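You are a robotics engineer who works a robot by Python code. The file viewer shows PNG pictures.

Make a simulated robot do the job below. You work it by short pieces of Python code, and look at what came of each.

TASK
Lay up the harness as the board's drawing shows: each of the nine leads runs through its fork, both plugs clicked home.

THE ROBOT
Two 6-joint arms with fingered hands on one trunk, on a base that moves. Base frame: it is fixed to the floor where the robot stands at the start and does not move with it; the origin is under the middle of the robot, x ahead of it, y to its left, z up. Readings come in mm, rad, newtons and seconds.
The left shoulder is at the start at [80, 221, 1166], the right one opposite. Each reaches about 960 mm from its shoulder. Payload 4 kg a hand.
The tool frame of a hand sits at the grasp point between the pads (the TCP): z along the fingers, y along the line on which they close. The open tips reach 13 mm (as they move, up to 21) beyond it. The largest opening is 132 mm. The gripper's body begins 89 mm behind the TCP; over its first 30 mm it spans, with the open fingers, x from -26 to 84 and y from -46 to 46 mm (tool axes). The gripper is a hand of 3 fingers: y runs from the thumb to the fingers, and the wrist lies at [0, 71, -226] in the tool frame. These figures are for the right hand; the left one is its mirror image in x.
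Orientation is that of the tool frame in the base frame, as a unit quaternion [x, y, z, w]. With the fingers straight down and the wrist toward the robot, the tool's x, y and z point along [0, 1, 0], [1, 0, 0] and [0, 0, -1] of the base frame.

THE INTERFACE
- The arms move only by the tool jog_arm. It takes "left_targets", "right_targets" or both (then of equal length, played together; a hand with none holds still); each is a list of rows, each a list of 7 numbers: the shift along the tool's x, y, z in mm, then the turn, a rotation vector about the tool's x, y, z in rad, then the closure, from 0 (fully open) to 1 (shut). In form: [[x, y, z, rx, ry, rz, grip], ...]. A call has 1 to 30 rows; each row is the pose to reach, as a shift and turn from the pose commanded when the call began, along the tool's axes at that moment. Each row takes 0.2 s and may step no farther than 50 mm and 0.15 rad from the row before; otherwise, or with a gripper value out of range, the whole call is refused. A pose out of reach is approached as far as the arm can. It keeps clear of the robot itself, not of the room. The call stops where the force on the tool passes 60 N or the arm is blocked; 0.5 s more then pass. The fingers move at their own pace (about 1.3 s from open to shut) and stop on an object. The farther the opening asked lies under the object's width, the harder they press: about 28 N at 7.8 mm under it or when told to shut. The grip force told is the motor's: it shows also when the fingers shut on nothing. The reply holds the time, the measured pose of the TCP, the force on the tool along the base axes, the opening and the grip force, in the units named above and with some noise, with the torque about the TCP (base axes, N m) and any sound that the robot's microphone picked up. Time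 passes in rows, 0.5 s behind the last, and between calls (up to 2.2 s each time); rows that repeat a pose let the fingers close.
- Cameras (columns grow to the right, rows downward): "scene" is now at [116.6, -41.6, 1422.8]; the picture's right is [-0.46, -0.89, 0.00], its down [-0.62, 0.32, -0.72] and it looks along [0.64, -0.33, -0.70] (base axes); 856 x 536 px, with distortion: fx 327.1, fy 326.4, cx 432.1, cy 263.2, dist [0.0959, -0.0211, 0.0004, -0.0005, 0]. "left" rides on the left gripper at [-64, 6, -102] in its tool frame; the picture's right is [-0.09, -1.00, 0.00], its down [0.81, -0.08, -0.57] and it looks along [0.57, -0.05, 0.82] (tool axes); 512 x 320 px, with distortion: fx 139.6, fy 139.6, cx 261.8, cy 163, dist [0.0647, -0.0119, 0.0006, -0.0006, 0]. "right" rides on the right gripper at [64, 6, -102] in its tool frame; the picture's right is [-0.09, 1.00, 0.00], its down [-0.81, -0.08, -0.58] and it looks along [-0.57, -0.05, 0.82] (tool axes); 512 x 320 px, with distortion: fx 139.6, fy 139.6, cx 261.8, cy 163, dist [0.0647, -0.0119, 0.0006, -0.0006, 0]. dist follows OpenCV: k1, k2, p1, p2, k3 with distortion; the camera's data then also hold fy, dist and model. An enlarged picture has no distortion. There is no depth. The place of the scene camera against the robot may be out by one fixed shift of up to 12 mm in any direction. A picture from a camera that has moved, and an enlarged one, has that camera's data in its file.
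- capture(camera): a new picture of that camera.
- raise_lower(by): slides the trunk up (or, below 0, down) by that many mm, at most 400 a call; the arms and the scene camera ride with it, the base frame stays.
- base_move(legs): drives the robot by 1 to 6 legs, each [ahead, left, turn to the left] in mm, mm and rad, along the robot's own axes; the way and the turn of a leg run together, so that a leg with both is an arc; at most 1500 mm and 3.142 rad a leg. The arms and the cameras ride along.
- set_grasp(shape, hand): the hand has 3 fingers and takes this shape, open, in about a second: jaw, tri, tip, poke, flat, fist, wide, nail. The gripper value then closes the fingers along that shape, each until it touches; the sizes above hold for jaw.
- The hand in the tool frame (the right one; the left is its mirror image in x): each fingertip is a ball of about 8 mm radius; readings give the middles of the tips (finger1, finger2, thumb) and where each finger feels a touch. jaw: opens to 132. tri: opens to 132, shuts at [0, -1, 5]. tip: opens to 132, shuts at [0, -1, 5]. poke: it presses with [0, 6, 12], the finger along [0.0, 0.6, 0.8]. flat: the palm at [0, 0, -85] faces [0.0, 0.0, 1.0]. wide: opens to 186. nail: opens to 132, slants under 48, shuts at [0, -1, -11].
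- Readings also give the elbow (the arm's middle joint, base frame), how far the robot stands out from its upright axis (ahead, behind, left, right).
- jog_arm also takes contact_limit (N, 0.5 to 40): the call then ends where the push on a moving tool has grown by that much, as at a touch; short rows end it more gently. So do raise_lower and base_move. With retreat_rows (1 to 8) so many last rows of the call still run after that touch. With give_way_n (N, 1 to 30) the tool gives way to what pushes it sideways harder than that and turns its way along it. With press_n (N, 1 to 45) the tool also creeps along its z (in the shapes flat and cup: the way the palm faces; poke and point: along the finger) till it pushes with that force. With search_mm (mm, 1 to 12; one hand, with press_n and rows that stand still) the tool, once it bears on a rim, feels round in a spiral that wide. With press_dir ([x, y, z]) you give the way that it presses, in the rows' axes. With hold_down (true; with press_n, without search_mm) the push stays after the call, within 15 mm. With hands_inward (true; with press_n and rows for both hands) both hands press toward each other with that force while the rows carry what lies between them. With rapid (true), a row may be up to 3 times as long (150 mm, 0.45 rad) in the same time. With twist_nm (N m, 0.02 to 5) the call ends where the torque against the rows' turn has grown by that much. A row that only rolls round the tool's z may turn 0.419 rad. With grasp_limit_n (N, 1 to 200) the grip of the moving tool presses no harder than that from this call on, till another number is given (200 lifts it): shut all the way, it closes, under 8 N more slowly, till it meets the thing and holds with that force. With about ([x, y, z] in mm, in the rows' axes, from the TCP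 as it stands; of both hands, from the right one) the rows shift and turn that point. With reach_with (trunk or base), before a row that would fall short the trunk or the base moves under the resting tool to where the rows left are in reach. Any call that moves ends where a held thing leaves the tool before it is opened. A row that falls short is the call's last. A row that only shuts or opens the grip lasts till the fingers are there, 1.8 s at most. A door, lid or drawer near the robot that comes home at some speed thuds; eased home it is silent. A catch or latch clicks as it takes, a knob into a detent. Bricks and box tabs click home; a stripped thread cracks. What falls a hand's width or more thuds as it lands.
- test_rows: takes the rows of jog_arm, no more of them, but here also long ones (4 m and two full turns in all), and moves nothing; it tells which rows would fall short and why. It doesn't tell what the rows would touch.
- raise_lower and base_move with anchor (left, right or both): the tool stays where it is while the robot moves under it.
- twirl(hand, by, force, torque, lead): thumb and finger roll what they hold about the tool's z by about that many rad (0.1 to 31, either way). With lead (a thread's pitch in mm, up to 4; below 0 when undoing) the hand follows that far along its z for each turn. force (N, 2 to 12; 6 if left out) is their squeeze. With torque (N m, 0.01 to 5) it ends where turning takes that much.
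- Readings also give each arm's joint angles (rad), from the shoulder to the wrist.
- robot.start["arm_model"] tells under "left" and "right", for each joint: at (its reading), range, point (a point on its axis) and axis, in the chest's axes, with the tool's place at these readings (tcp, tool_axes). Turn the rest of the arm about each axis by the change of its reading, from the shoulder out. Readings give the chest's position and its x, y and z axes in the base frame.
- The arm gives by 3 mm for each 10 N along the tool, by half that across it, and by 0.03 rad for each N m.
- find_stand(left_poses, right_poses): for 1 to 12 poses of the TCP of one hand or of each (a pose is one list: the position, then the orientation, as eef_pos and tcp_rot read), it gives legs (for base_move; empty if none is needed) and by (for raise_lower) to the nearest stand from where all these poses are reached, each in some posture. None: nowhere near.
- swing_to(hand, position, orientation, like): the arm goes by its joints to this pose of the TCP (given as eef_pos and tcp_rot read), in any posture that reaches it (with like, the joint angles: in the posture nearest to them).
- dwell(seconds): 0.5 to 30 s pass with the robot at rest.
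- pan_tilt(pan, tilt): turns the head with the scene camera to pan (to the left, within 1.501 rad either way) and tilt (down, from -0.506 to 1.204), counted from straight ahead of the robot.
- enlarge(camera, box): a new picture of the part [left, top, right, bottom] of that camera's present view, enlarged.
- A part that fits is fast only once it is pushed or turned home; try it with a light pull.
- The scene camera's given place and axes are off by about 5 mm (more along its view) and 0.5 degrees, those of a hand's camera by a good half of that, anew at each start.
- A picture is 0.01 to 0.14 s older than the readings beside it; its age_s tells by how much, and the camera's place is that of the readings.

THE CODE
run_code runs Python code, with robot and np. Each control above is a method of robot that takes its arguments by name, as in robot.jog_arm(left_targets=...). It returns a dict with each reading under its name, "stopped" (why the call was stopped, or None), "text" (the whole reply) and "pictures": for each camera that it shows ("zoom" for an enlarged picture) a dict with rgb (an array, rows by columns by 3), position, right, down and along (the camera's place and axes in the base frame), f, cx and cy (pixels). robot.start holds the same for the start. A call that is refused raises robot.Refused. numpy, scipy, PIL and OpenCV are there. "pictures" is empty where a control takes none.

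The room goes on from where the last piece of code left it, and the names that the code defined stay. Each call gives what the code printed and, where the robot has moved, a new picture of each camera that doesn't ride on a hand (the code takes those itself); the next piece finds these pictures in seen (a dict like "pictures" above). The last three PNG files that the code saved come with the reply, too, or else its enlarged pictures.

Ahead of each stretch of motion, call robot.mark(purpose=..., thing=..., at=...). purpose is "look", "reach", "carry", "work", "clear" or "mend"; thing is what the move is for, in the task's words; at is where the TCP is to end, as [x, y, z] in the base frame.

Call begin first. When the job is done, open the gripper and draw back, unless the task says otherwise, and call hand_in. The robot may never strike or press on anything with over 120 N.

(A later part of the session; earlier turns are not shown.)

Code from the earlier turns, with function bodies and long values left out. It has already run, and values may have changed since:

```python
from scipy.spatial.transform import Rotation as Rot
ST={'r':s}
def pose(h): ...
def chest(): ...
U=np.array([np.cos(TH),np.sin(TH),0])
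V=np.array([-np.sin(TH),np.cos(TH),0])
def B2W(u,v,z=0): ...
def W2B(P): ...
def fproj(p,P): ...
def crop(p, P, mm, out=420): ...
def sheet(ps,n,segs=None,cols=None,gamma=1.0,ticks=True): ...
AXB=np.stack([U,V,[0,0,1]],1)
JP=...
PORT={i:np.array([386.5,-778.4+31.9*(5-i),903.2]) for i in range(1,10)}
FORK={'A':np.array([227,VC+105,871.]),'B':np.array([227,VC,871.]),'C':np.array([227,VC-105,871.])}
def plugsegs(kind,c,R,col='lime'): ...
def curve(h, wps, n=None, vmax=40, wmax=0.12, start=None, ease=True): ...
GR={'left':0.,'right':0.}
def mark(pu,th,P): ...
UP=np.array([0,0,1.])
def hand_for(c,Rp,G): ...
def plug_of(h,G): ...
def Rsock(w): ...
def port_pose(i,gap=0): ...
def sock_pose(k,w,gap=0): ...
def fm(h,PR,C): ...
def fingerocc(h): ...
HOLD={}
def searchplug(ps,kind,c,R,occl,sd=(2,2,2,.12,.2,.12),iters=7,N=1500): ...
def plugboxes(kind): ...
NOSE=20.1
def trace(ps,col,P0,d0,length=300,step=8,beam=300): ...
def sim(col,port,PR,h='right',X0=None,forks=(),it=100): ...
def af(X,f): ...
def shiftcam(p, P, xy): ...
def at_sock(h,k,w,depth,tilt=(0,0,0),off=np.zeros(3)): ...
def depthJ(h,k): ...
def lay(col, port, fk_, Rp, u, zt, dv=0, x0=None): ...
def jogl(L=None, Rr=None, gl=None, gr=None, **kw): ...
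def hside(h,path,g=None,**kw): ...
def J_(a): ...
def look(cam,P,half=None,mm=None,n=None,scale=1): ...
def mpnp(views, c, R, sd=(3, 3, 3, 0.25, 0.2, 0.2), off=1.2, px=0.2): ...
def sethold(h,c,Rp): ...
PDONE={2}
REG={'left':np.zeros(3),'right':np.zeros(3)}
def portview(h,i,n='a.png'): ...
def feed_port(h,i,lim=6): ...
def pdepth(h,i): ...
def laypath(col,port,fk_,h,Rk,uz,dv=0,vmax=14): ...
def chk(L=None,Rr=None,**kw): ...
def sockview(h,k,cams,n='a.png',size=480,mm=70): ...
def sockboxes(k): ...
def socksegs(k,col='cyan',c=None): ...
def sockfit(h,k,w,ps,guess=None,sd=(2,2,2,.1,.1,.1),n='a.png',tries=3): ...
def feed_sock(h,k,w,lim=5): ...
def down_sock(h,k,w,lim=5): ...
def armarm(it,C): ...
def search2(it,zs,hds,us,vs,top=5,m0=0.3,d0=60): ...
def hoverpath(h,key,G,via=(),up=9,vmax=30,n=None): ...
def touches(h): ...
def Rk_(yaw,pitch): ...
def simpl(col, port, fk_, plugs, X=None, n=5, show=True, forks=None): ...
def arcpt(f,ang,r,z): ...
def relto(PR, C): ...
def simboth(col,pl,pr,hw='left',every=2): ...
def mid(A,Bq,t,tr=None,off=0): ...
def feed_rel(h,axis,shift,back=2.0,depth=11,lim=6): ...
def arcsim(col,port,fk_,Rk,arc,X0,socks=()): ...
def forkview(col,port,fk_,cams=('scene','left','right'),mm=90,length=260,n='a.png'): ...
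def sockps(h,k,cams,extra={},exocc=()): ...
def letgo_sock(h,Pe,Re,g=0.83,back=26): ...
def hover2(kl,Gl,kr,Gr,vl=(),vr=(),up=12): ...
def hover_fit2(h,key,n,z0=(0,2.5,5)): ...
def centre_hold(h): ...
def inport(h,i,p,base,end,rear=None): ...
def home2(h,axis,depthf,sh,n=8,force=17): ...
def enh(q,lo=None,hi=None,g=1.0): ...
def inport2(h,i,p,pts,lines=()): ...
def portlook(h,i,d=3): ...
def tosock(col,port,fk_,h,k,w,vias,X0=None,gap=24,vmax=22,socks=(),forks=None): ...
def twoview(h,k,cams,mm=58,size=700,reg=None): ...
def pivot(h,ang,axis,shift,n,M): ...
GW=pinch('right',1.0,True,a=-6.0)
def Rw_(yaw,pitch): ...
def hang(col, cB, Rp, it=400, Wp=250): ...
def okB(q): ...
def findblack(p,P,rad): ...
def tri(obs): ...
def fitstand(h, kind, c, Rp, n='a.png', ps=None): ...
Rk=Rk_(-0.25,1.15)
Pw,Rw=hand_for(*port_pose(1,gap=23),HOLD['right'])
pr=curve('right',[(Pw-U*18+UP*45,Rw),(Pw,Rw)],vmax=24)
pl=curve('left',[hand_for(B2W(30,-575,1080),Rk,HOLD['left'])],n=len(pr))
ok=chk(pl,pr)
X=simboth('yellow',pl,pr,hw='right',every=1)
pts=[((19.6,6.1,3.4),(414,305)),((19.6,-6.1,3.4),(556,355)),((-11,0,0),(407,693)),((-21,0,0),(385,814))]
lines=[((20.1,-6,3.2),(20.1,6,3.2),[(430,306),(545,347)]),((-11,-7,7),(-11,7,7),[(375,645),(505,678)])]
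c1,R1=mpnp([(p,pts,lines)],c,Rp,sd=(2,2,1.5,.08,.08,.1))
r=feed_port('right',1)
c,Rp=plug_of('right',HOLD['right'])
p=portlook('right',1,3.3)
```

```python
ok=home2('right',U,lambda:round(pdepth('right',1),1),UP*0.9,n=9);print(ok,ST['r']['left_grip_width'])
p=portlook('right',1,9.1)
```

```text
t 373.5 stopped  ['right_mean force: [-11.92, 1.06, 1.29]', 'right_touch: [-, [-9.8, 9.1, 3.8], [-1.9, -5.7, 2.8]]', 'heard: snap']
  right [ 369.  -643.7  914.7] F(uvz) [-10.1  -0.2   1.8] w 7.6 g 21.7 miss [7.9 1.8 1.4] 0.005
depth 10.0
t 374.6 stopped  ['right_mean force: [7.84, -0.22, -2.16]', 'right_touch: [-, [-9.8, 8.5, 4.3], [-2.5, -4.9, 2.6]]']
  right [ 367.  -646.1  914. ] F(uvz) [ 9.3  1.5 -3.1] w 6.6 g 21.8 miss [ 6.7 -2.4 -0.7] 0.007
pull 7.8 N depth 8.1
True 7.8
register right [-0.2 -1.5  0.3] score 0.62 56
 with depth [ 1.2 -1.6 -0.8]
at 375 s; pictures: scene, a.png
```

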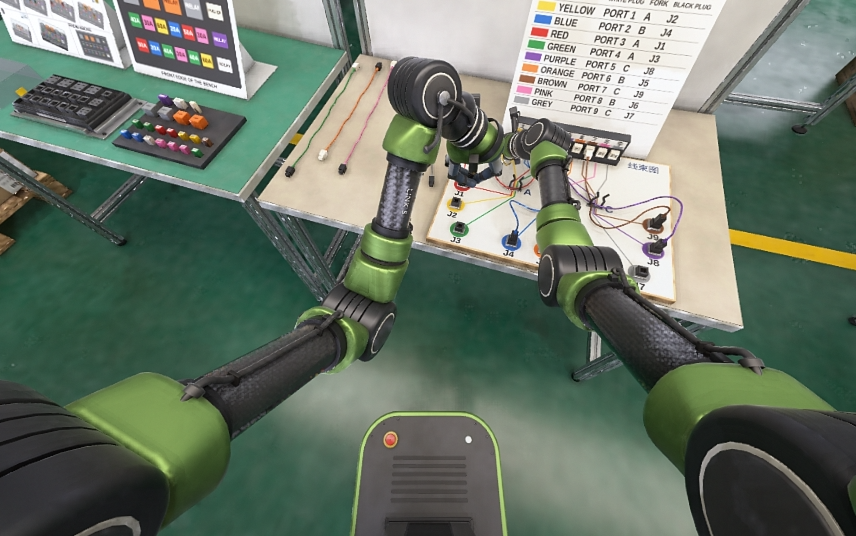

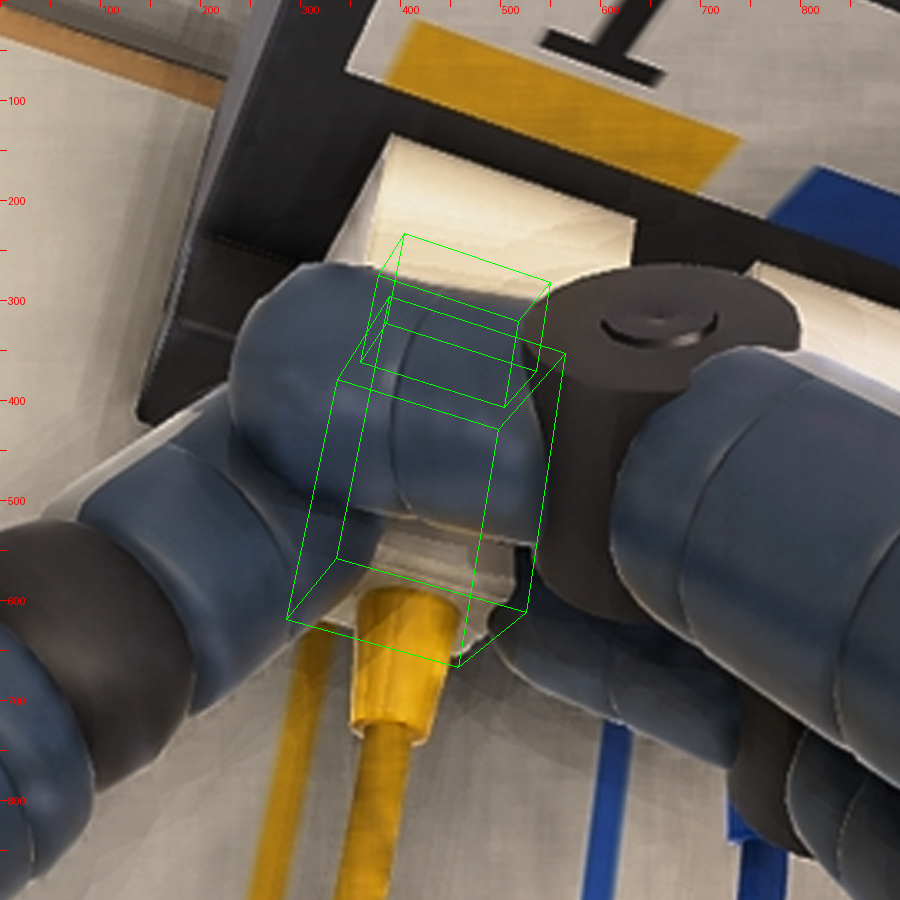

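```python
PDONE.add(1)
def letgo_port2(h,Pe,Re,side=0):
    P,R=pose(h);F=np.array(ST['r'][h+'_contact_force']);rel=np.clip(F/1.9,-5,5)
    GR[h]=0.83;HOLD.pop(h,None)
    path=[(P+rel,R),(P+rel+V*side,R)]+curve(h,[(P+rel+UP*22-U*9,R),mid((P,R),(Pe,Re),.5,.4,UP*25),(Pe,Re)],vmax=28)
    if chk(*((path,None) if h=='left' else (None,path))): return hside(h,path,[0.92,0.885,0.87]+[0.83]*(len(path)-3))
P,R=pose('right');Re=Rot.from_rotvec(V*0.45).as_matrix()@hand_for(*port_pose(3),GW)[1];Pe=B2W(270,-780,1040)
print(fm('right',(Pe,Re),chest()))
mark('clear','yellow lead white plug',Pe)
r=letgo_port2('right',Pe,Re,side=1.5)
path=forkview('yellow',1,'A',mm=200)
X=sim('yellow',1,pose('left'),'left',it=200);print(af(X,'A'))
```

```text
0.16 [0.2, 0.7, 1.4, 0.5, -1.8, 1.3]
right 11 rows; joint margin 0.16@10 jump 0.14 clear tips -2@0 fingers 38 body 62 cam 122 arm 118 q_end [ 0.24  0.72  0.    1.43  0.55 -1.84  1.3 ]
arm-arm 81@3
t 377.4 stopped  []
  right [ 263.9 -778.3 1038.9] F(uvz) [ 0.1 -0.2 -0.1] w 22.8 g 0.1 miss [-6.1  1.7 -1.1] 0.009
yellow {'dv': np.float64(39.9), 'z': np.float64(946.0), 'ang': -4.0, 'slope': 43.0} end [ 154. -621. 1036.]
(38.3, 936.9, 12.0)
at 377 s; pictures: scene, a.png
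```

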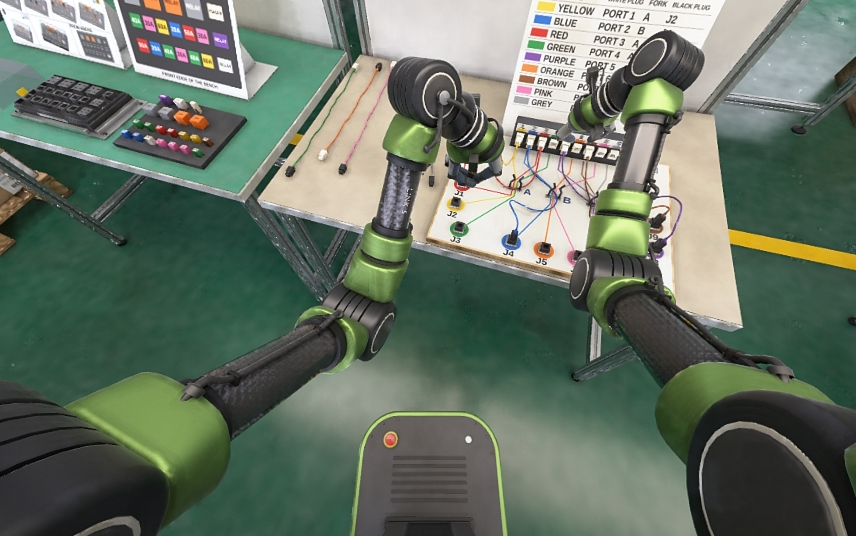

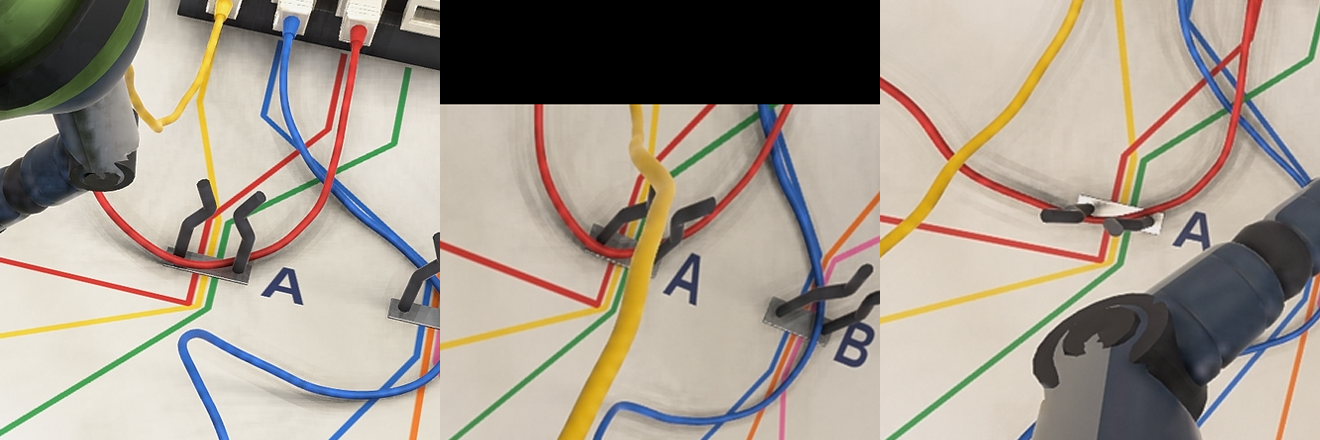

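```python
ps=[look(cm,B2W(150,-700,900),mm=420) for cm in('scene','left')]
pb=trace(ps,'blue',B2W(*FORK['B'])+UP*6-V*5-U*5,-U,270);BL=np.array([W2B(x) for x in pb]);print(BL[::3].round().tolist())
sheet([crop(p,B2W(150,-700,900),260,500) for p in ps],'a.png',[(a,b,'yellow') for a,b in zip(pb[::2],pb[1::2])],ticks=False)
for yw in(-.25,-.6,-.9):
    R_=Rk_(yw,1.0)
    for u,zt in((10,935),(0,905),(-10,890)):
        a=lay('yellow',1,'A',R_,u,zt);X=a[3];d=np.linalg.norm(X[:,None]-BL[None],axis=2).min()
        print(yw,W2B(a[0]).round(),a[1:3],'blue %.0f'%d,fm('left',hand_for(a[0],R_,HOLD['left']),chest())[:5],[X[np.argmin(abs(X[:,0]-uu))].round().tolist() for uu in(150,110)])
```

```text
[[222.0, -784.0, 877.0], [199.0, -784.0, 873.0], [180.0, -770.0, 873.0], [168.0, -749.0, 875.0], [161.0, -727.0, 882.0], [156.0, -706.0, 893.0], [152.0, -687.0, 906.0], [138.0, -673.0, 920.0], [120.0, -668.0, 935.0], [102.0, -669.0, 950.0], [83.0, -673.0, 965.0], [64.0, -675.0, 980.0]]
-0.25 [  10. -706. 1074.] ((-0.2, 935.2, -16.0), 35) blue 68 0.20  [[152.0, -697.0, 1011.0], [110.0, -708.0, 1066.0]]
-0.25 [   0. -701. 1031.] ((-0.3, 905.5, -17.0), -65) blue 39 0.19  [[150.0, -699.0, 964.0], [109.0, -708.0, 1020.0]]
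-0.25 [ -10. -698.  999.] ((-0.0, 890.1, -17.0), -86) blue 21 0.19  [[152.0, -698.0, 930.0], [107.0, -708.0, 983.0]]
-0.6 [  10. -680. 1072.] ((-0.0, 935.0, -16.0), 45) blue 67 0.06  [[150.0, -696.0, 1009.0], [107.0, -703.0, 1064.0]]
-0.6 [  -0. -665. 1026.] ((-0.0, 905.0, -16.0), -52) blue 36 0.10  [[147.0, -696.0, 961.0], [110.0, -700.0, 1007.0]]
-0.6 [ -10. -662.  993.] ((-0.1, 890.4, -16.0), -70) blue 17 0.14  [[150.0, -695.0, 928.0], [110.0, -701.0, 970.0]]
-0.9 [  10. -666. 1068.] ((-0.1, 935.2, -15.0), 71) blue 66 -0.09 [[147.0, -696.0, 1007.0], [110.0, -701.0, 1051.0]]
-0.9 [   0. -648. 1018.] ((-0.0, 905.1, -15.0), -31) blue 33 -0.06 [[152.0, -694.0, 949.0], [112.0, -699.0, 992.0]]
-0.9 [ -10. -643.  982.] ((0.0, 890.1, -15.0), -51) blue 13 -0.02 [[147.0, -694.0, 923.0], [112.0, -698.0, 954.0]]
at 377 s; pictures: a.png
```

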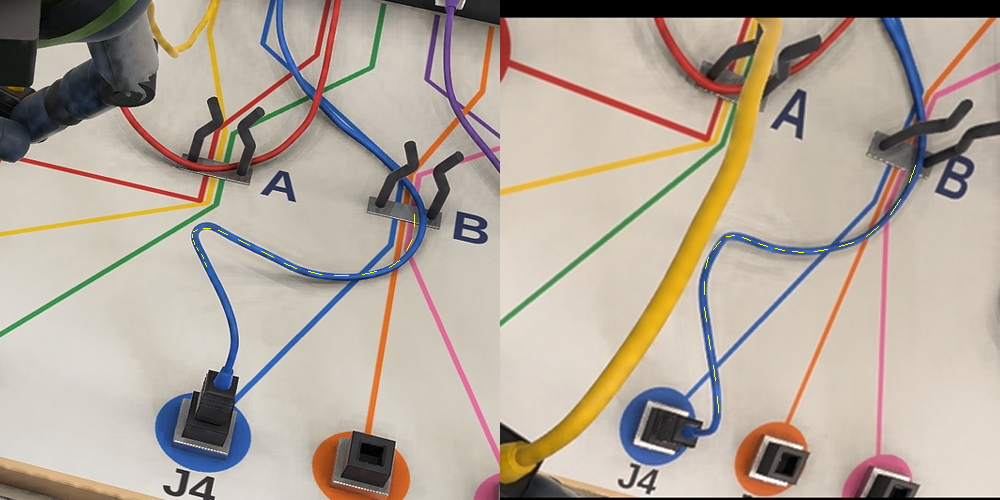

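```python
Rk=Rk_(-.25,1.08)
wp=laypath('yellow',1,'A','left',Rk,[(10,936),(2,912),(-6,896),(-10,888)],dv=-1.5)
wp=[hand_for(B2W(15,-650,1080),Rk,HOLD['left'])]+wp
pa=curve('left',wp,vmax=16)
if chk(pa,None):
    mark('work','yellow lead into fork A',pa[-1][0])
    r=hside('left',pa)
    path=forkview('yellow',1,'A',mm=110,cams=('scene','left','right'))
```

```text
[  10. -715. 1068.] ((-1.8, 936.2, -17.0), 41)
  [   2. -711. 1034.] ((-1.5, 912.1, -18.0), -52)
  [  -6. -708. 1004.] ((-1.5, 896.0, -18.0), -84)
  [ -10. -706.  988.] ((-1.5, 888.0, -18.0), -96)
left 19 rows; joint margin 0.16@18 jump 0.04 clear tips 118@18 fingers 169 body 247 cam 180 arm 974 q_end [-0.73  0.47  0.    1.76 -2.7   1.59 -0.89]
arm-arm 18@12
left plug clearance min 114@18 end 114
t 382.0 stopped  ['left_touch: [[-8.3, 9.4, 4.8], -, [-2.2, -5.0, 2.5]]']
  left [ -17.7 -710.6  997.9] F(uvz) [-1.1  0.4  0.9] w 7.8 g 22.1 miss [-1.7 -0.9  1.7] 0.005
yellow None end [ 241. -714. 1078.]
at 382 s; pictures: scene, a.png
```

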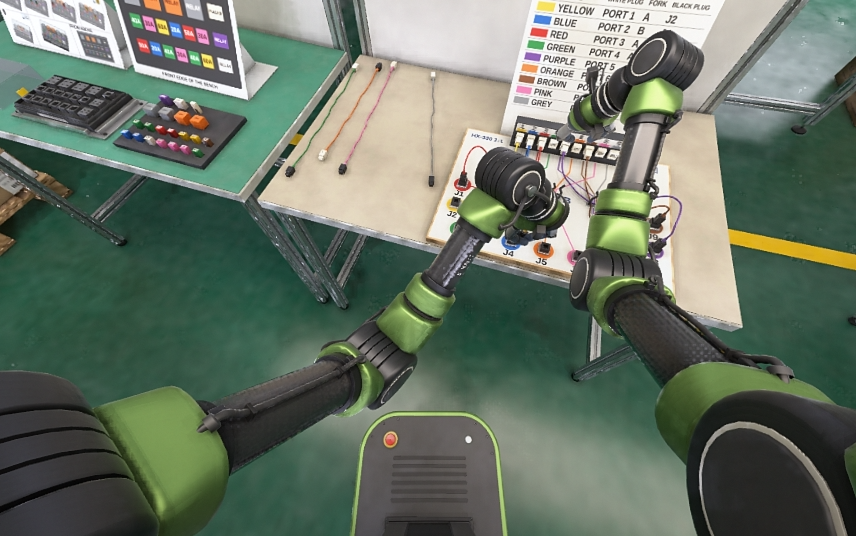

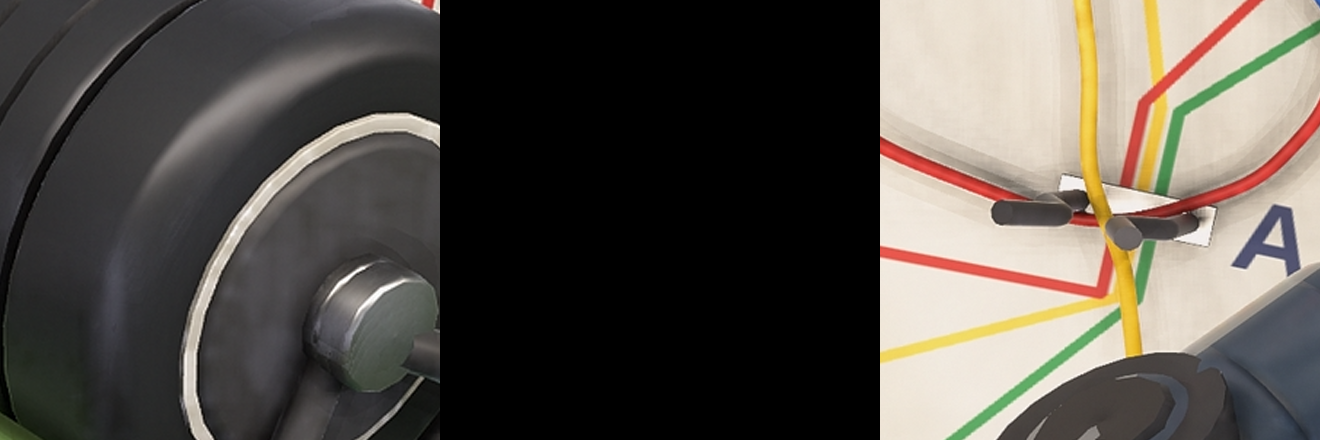

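```python
H_=HOLD['left']
pa=curve('left',[hand_for(B2W(-8,-640,988),Rk,H_),hand_for(B2W(8,-575,972),Rk,H_),hand_for(B2W(35,-535,955),Rk,H_)],vmax=20)
if chk(pa,None):
    r=hside('left',pa)
    path=forkview('yellow',1,'A',mm=110,cams=('scene','left','right'))
```

```text
left 10 rows; joint margin 0.18@0 jump 0.05 clear tips 64@9 fingers 108 body 164 cam 187 arm 961 q_end [-0.37  0.43  0.    1.71 -2.51  1.67 -1.18]
arm-arm 42@0
left plug clearance min 68@9 end 68
t 384.4 stopped  ['left_touch: [[-8.3, 9.2, 4.4], -, [-2.2, -4.5, 3.1]]']
  left [  30.4 -537.3  964.6] F(uvz) [-0.   0.2  0.6] w 6.6 g 21.7 miss [1.4 1.2 0.9] 0.007
yellow {'dv': np.float64(8.2), 'z': np.float64(881.4), 'ang': -18.0, 'slope': -9.0} end [ 128. -641.  932.]
at 384 s; pictures: scene, a.png
```

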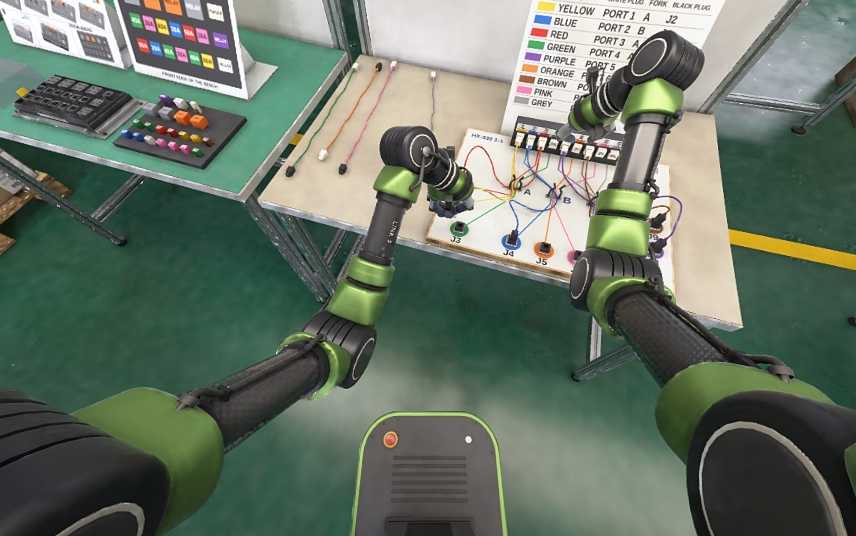

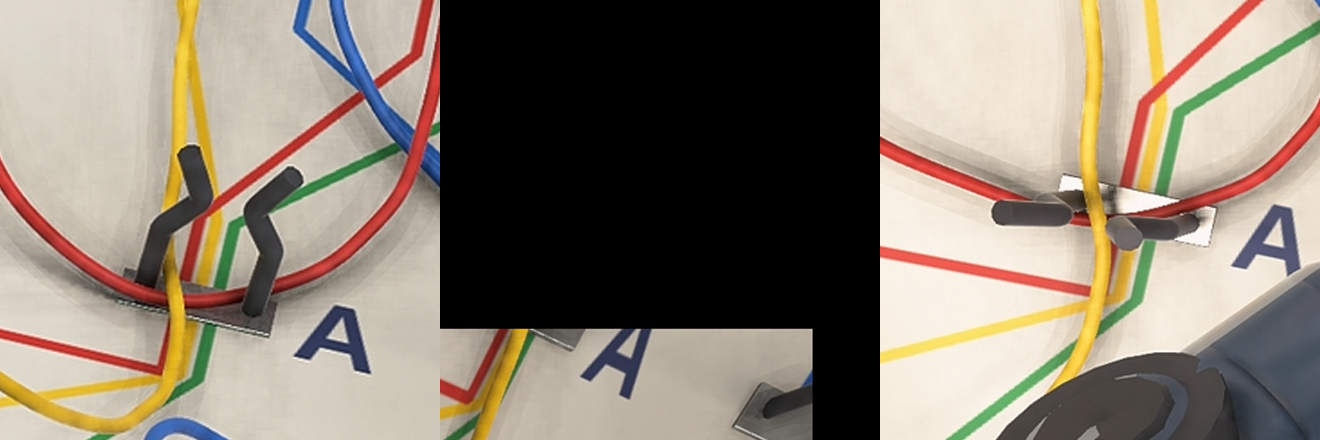

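```python
c,Rp=plug_of('left',HOLD['left']);oc=fingerocc('left');p=look('left',c,mm=80)
c1,R1,sc_=max([searchplug([p],'k',c+Rp@np.array([0,1,-1.]),Rp,oc,(0.7,1.5,2,.1,.12,.1)) for i in range(4)],key=lambda a:a[2])
print(Rp.T@(c1-c),Rot.from_matrix(Rp.T@R1).as_rotvec().round(2),sc_);sethold('left',c1,R1);touches('left')
sheet([crop(p,c,55,480)],'b.png',plugsegs('k',c1,R1),gamma=0.6)
pa,X=tosock('yellow',1,'A','left','J2',-U,[(75,-500,948,.3),(112,-512,938,.75)],socks=('J1','J3'),gap=22)
if chk(pa,None):
    mark('carry','yellow lead black plug to J2',pa[-1][0])
    r=hside('left',pa)
    pv=twoview('left','J2',('left','right'),mm=66,size=760)
```

```text
[-0.56  1.62 -1.88] [-0.04  0.22  0.09] 0.40731707738413403
tips [[-6.8, -14.8, 2.3], [-1.5, 8.9, 19.1], [-4.8, 12.0, 4.3]]
left contacts on plug [[-6.6, -8.6, 3.7], [-5.3, 6.4, 4.3]]
[  75. -500.  948.] (9.7, 886.6, 5.0) ten -146 {'J1': (94, 104), 'J3': (56, 111)}
[ 112. -512.  938.] (9.5, 878.5, -2.0) ten -166 {'J1': (86, 102), 'J3': (64, 104)}
[ 127. -534.  922.] (0.1, 873.0, -9.0) ten -171 {'J1': (75, 54), 'J3': (68, 90)}
[[354, -651, 903], [321, -654, 896], [288, -660, 885], [255, -668, 876], [221, -674, 873], [187, -677, 880], [157, -673, 897], [135, -662, 920], [121, -644, 946], [116, -617, 968], [118, -585, 979], [123, -552, 971], [127, -534, 944]]
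left 6 rows; joint margin 0.19@5 jump 0.14 clear tips 37@4 fingers 77 body 107 cam 141 arm 967 q_end [-0.42  0.43  0.    1.52 -2.67  1.18 -1.27]
arm-arm 180@5
left plug clearance min 12@5 end 12
t 386.2 stopped  ['left_touch: [[-9.0, 8.9, 4.0], -, [-1.9, -3.6, 3.1]]']
  left [ 118.8 -538.2  928.4] F(uvz) [-0.8  1.1 -1. ] w 6.9 g 21.6 miss [ 0.9 -0.5 -0.7] 0.007
register right [-0.3 -1.2  0.3] score 0.64 232
at 386 s; pictures: scene, a.png, b.png
```

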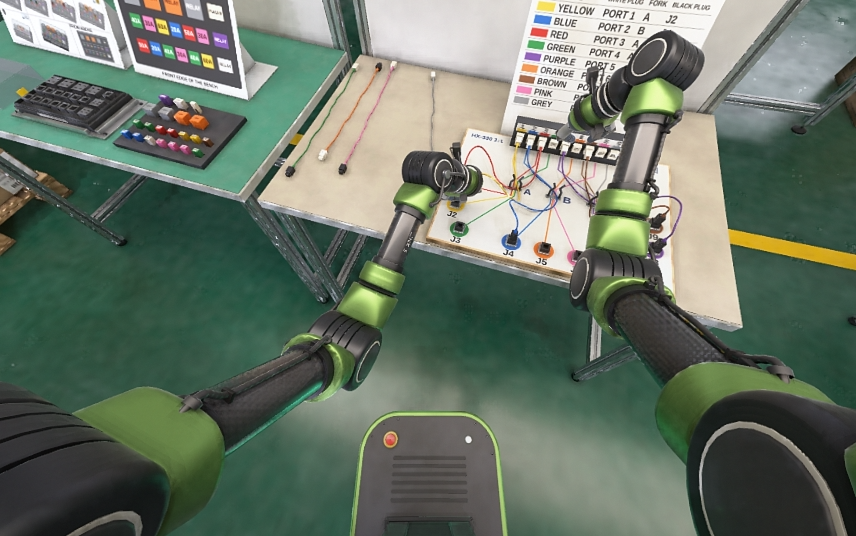

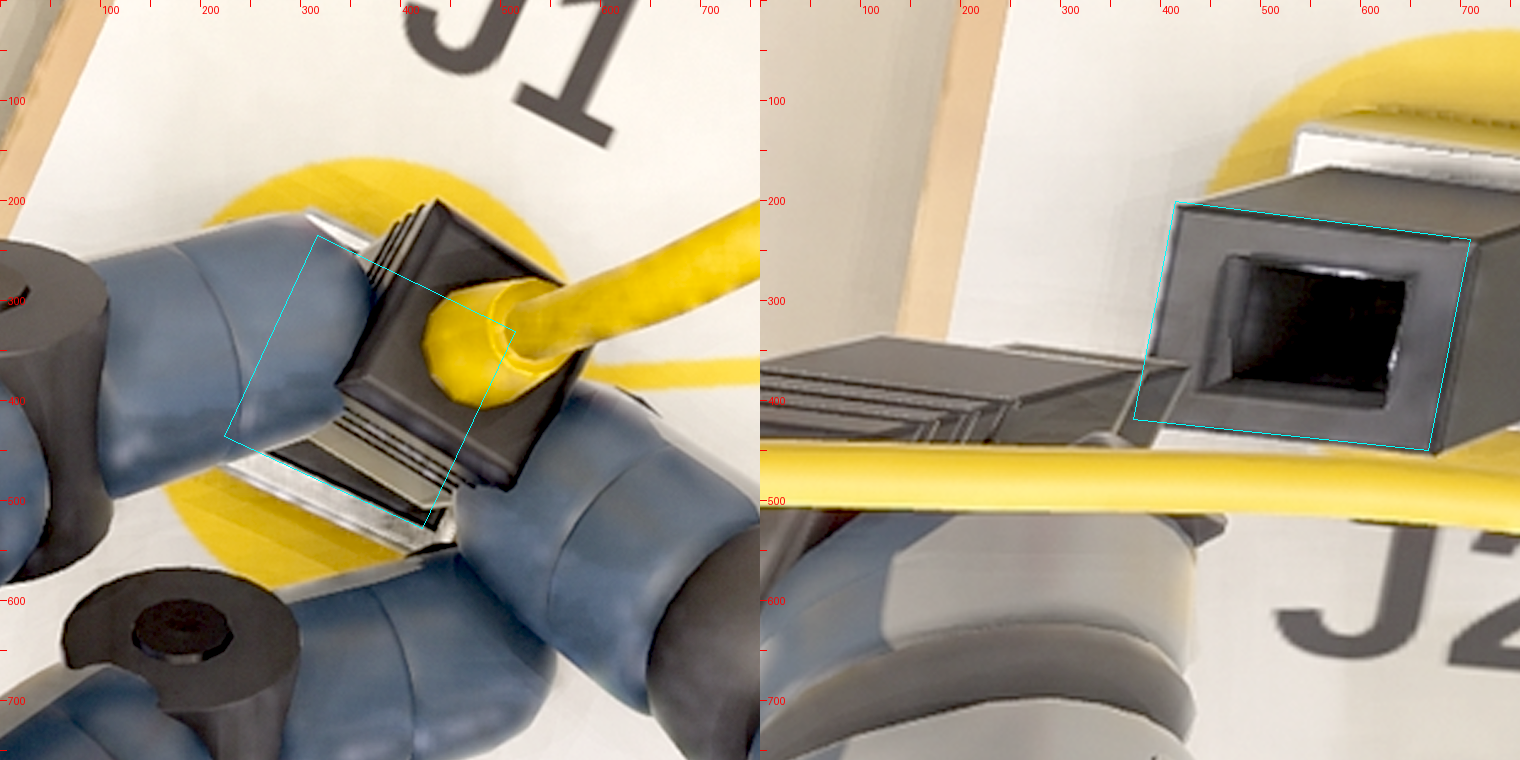

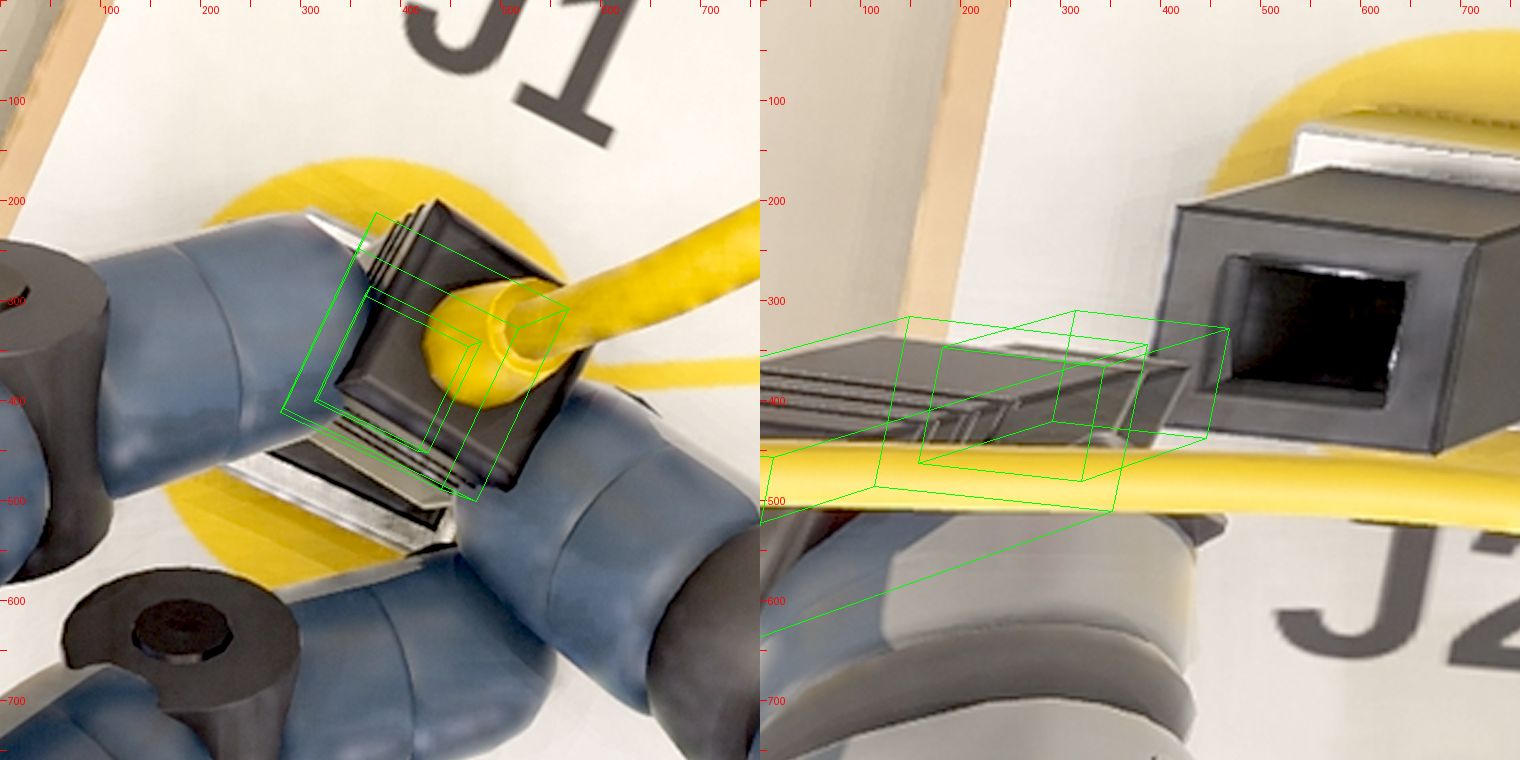

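```python
pL,pR=pv
Pc=B2W(*JP['J2'])-V*10.3-U*10.3;print(fproj(pL,Pc))
pL2,d=shiftcam(pL,Pc[None],np.array([[436.,530.]]));print(AXB.T@d)
c,Rp=plug_of('left',HOLD['left'])
vL=(pL2,[((-10,-7.25,-7.25),(437,199)),((-10,7.25,7.25),(513,490)),((-10,-7.25,7.25),(336,385)),((11,-7.25,7.25),(305,436))],[((11,-7,7.25),(11,7,7.25),[(423,505)]),((-10,-7.25,-7.25),(-10,7.25,-7.25),[(555,277)])])
vR=(pR,[((11,-7.25,-7.25),(122,337)),((11,7.25,-7.25),(366,364)),((19.8,-5,-5),(255,345)),((19.8,5,-5),(430,367))],[((-10,-7.25,-7.25),(11,-7.25,-7.25),[(0,367)]),((-10,7.25,-7.25),(11,7.25,-7.25),[(150,428)])])
c1,R1=mpnp([vR,vL],c,Rp,sd=(4,4,4,.3,.3,.3),off=0.6,px=0.25)
print('nose off',(W2B(c1+R1[:,0]*NOSE)-JP['J2']).round(1),'tilt',Rot.from_matrix(Rsock(-U).T@R1).as_rotvec().round(3))
sheet([enh(pL2,g=.6),enh(pR,g=.6)],'a.png',plugsegs('k',c1,R1)+socksegs('J2'))
sethold('left',c1,R1);touches('left')
```

```text
[[422.89 528.7 ]]
[-0.42  1.17 -0.13]
pnp d [-1.9  0.  -0.1] [0.068, -0.164, -0.075] off [0.8 0.4] sd [0.66 0.52 0.33 0.01 0.01 0.02] res [-0.4  0.1  0.1  0.7  0.9  0.1  0.   0.2  0.5  0.5 -0.1  0.2  0.5  0.3 -0.1  0.2 -1.3 -0.9  0.2  0.1]
nose off [-2.3  1.  14.4] tilt [ 0.07 -0.17 -0.07]
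tips [[-3.2, -14.9, 4.1], [2.8, 10.3, 18.2], [-3.1, 12.0, 4.0]]
left contacts on plug [[-4.0, -8.6, 4.6], [-2.8, 5.8, 5.1]]
at 386 s; pictures: a.png
```

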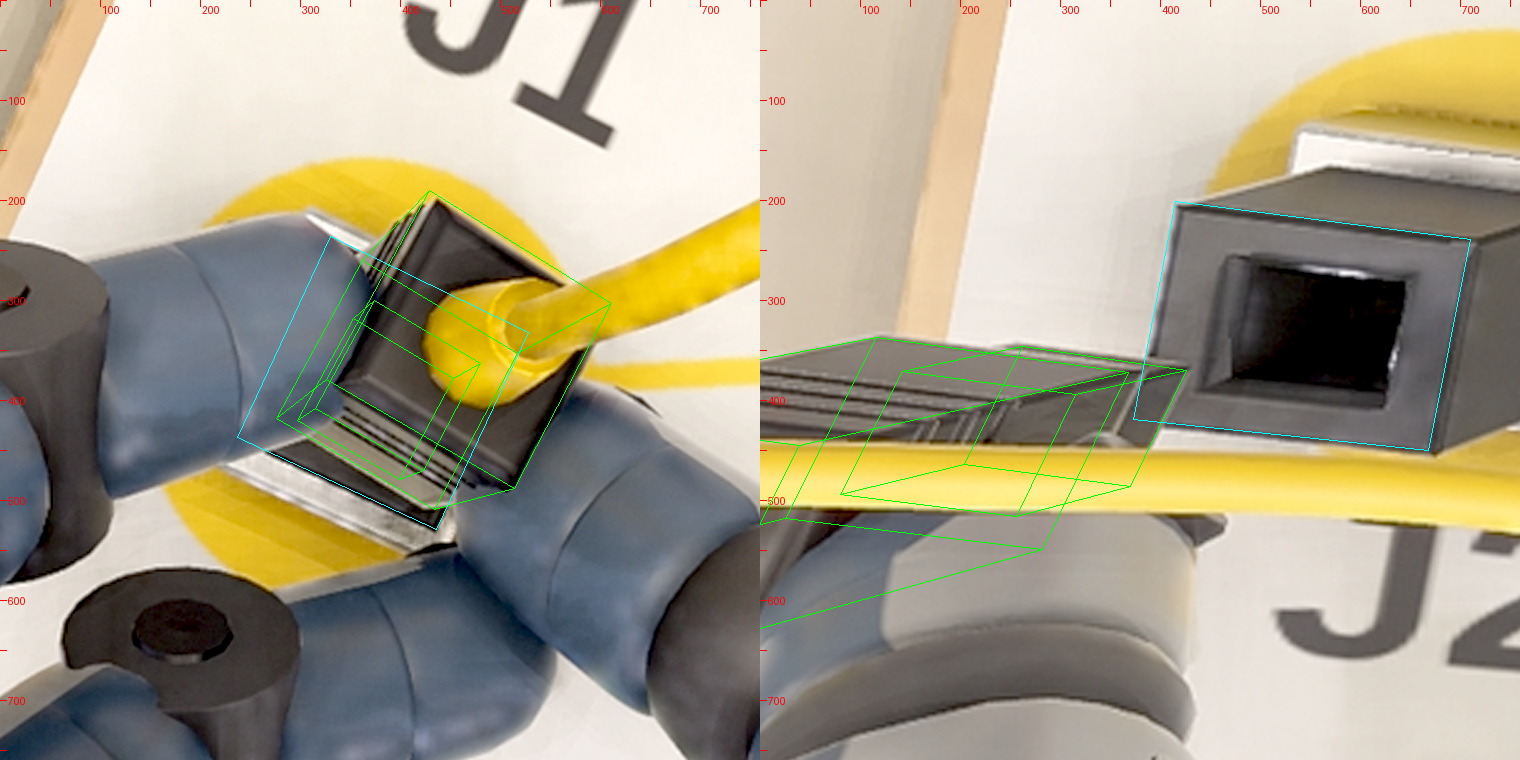

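```python
mark('work','yellow lead black plug into J2',at_sock('left','J2',-U,9)[0])
r=feed_sock('left','J2',-U)
pv=twoview('left','J2',('left','right'),mm=60,size=760)
```

```text
left 5 rows; joint margin 0.20@0 jump 0.08 clear tips 31@4 fingers 56 body 81 cam 142 arm 948 q_end [-0.42  0.32  0.    1.56 -2.63  0.93 -1.31]
arm-arm 182@0
left plug clearance min 2@4 end 2
t 387.6 stopped  ['left_touch: [[-8.8, 8.7, 4.3], -, [-1.6, -3.7, 3.7]]']
  left [ 116.4 -539.2  915.4] F(uvz) [-0.2  0.1 -0.3] w 6.9 g 21.8 miss [-1.  -1.3 -0.6] 0.006
register right [-0.1 -1.1  0.3] score 0.62 191
at 388 s; pictures: scene, a.png, b.png
```

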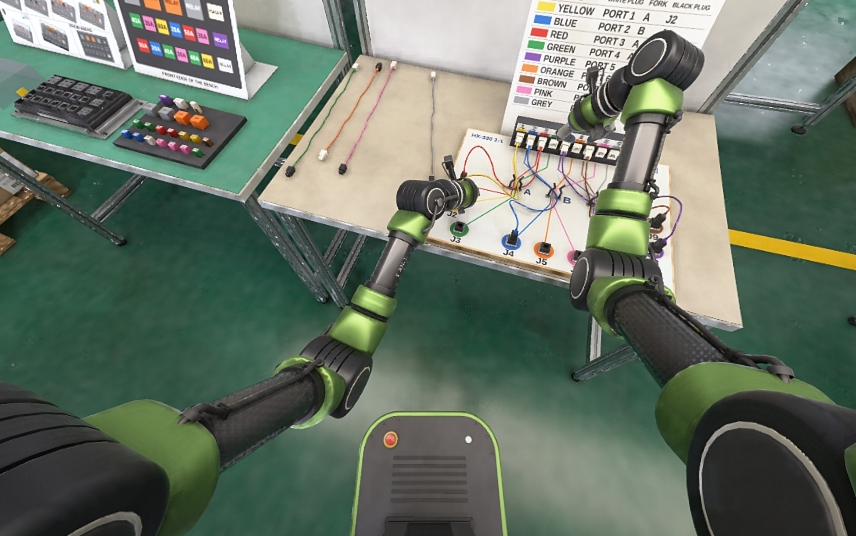

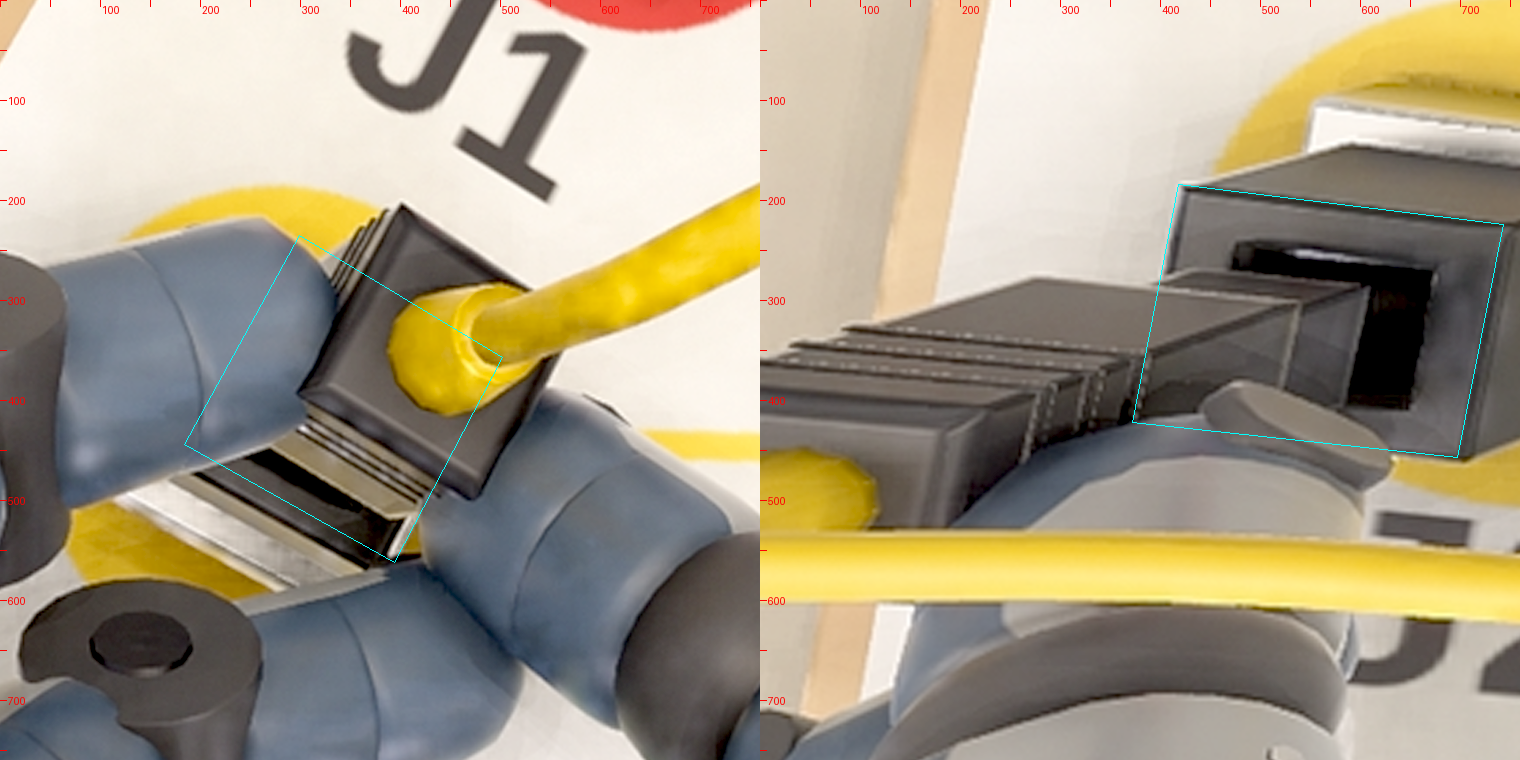

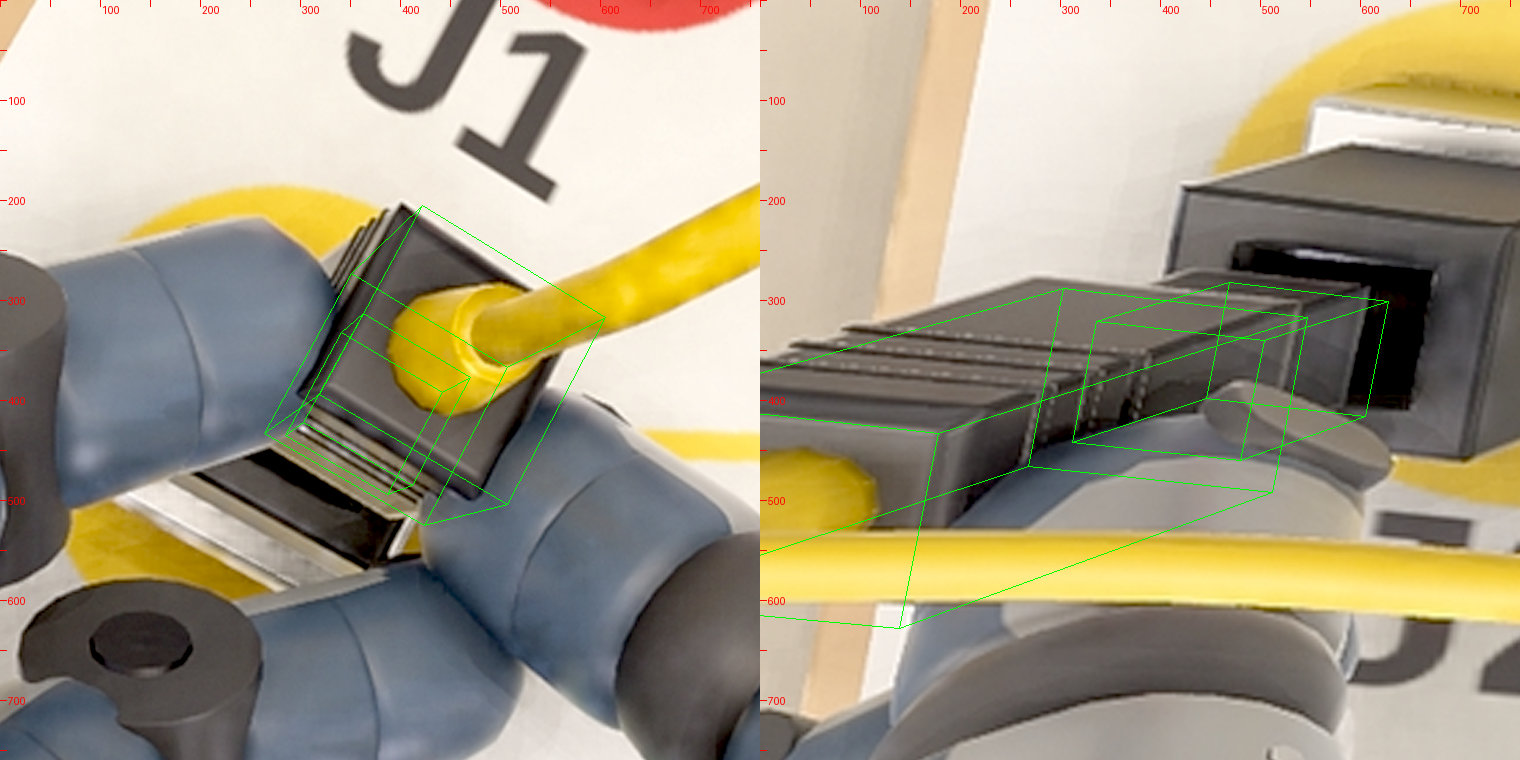

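```python
pL,pR=pv
Pc=B2W(*JP['J2'])-V*10.3-U*10.3
pL2,d=shiftcam(pL,Pc[None],fproj(pL,Pc)+[-24,13]);print(AXB.T@d)
c,Rp=plug_of('left',HOLD['left'])
vL=(pL2,[((-10,-7.25,-7.25),(402,204)),((-10,7.25,7.25),(476,499)),((-10,-7.25,7.25),(299,393))],[((11,-7,7.25),(11,7,7.25),[(280,445),(385,517)]),((-10,-7.25,-7.25),(-10,7.25,-7.25),[(528,287)])])
vR=(pR,[((11,-7.25,-7.25),(274,279)),((11,7.25,-7.25),(540,301)),((19.8,-5,-5),(440,269)),((19.8,5,-5),(612,287)),((-10,7.25,-7.25),(226,421))],[((-10,-7.25,-7.25),(11,-7.25,-7.25),[(120,322)])])
c1,R1=mpnp([vR,vL],c,Rp,sd=(3,3,3,.15,.15,.15),off=0.7,px=0.25)
offn=W2B(c1+R1[:,0]*NOSE)-JP['J2'];tilt=Rot.from_matrix(Rsock(-U).T@R1).as_rotvec();print('nose off',offn.round(1),'tilt',tilt.round(3))
sheet([enh(pL2,g=.6),enh(pR,g=.6)],'a.png',plugsegs('k',c1,R1)+socksegs('J2'))
sethold('left',c1,R1);touches('left')
```

```text
[ 1.94 -1.24  0.52]
pnp d [-0.1 -0.2 -0.9] [0.017, -0.003, -0.088] off [-0.4 -0.9] sd [0.5  0.46 0.28 0.01 0.01 0.01] res [ 0.3 -0.1 -0.   0.2 -0.1 -0.1 -0.2 -0.1 -0.1 -0.4 -0.3  0.1  0.1  0.1  0.3 -0.1 -0.2 -0.1  0.3 -0.2]
nose off [-0.   0.5  2.6] tilt [ 0.02 -0.   -0.08]
tips [[-1.8, -14.9, 5.3], [2.0, 11.0, 19.0], [-4.0, 12.0, 4.8]]
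left contacts on plug [[-2.9, -8.4, 5.6], [-2.6, 6.0, 5.7]]
at 388 s; pictures: a.png
```

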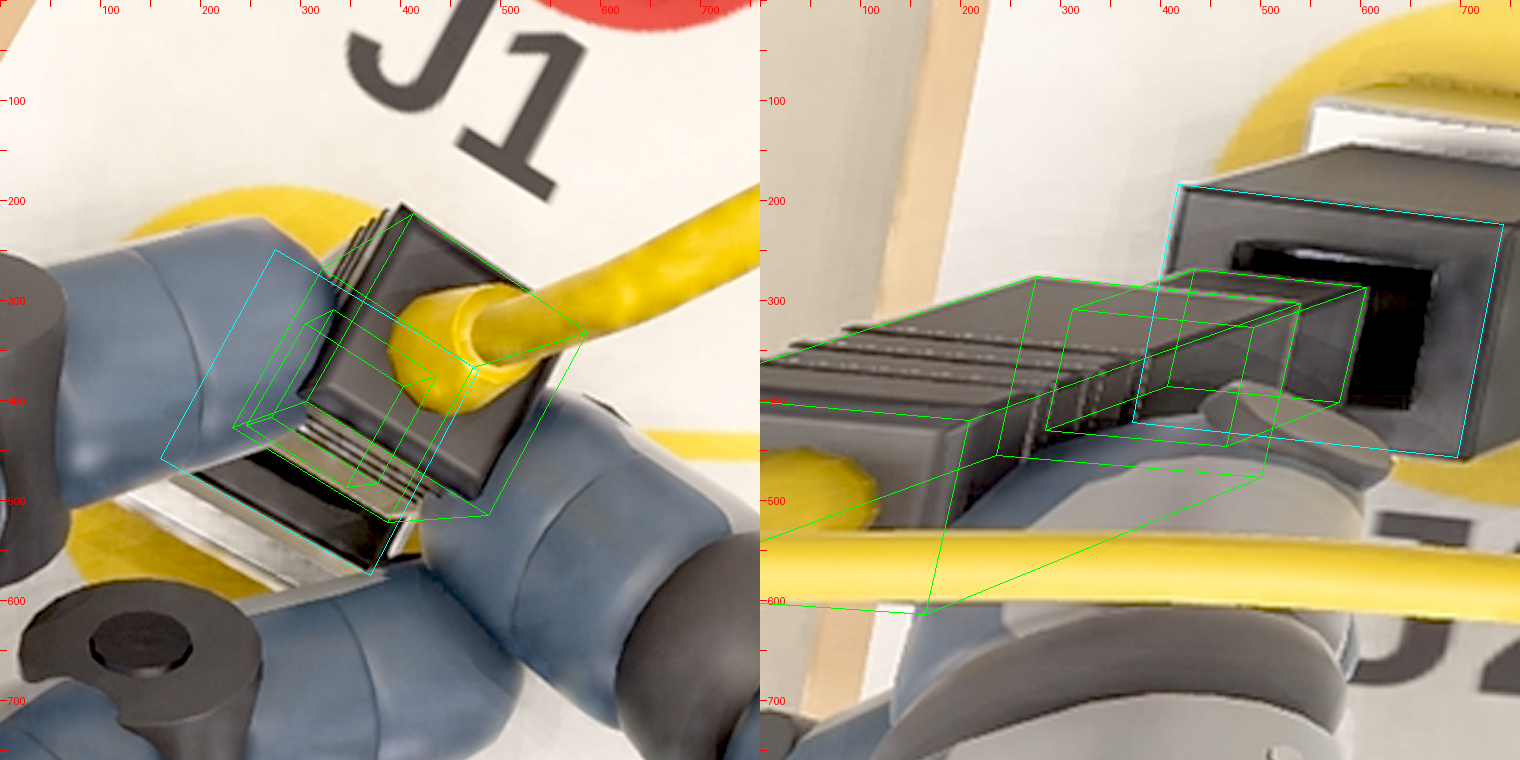

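```python
r=down_sock('left','J2',-U)
d=depthJ('left','J2')[2]
if d>2.4:
    ok=home2('left',-UP,lambda:depthJ('left','J2'),np.zeros(3),n=9);print(ok)
    if ok: sethold('left',*sock_pose('J2',-U))
pv=twoview('left','J2',('left','right'),mm=60,size=600)
```

```text
t 390.2 stopped stopped in row 11 (left hand): the force on the tool changed by as much as  ['left_touch: [[-8.7, 9.0, 3.3], -, [-1.1, -4.0, 2.8]]']
  left [ 115.3 -536.9  910.7] F(uvz) [ 0.1 -0.6  0.5] w 6.8 g 21.5 miss [-1.2  1.1  8. ] 0.003
depth [ 1.2 -1.1  2.5]
t 392.1 stopped  ['left_mean force: [-2.62, -0.48, 10.24]', 'left_touch: [[-10.4, 8.7, 4.6], -, [-1.6, -4.9, 4.1]]', 'heard: snap']
  left [ 116.7 -537.9  903.4] F(uvz) [-4.3 -0.5 17.5] w 7.2 g 21.8 miss [ 1.5 -1.  -7.3] 0.013
depth [-0.6 -0.2  9.6]
t 393.2 stopped  ['left_mean force: [-0.51, -0.79, -2.71]', 'left_touch: [[-9.2, 9.2, 4.4], -, [-1.6, -3.8, 3.3]]']
  left [ 117.1 -537.9  905.1] F(uvz) [-0.4 -0.2 -4.9] w 6.6 g 21.6 miss [  0.3  -0.1 -11.7] 0.017
pull 2.7 N depth [-0.5 -0.1  8.1]
True
tips [[-4.0, -14.7, 4.7], [1.0, 10.9, 18.4], [-5.0, 11.9, 4.2]]
register right [ 0.1 -0.7  0.2] score 0.58 146
at 393 s; pictures: scene, a.png, b.png
```

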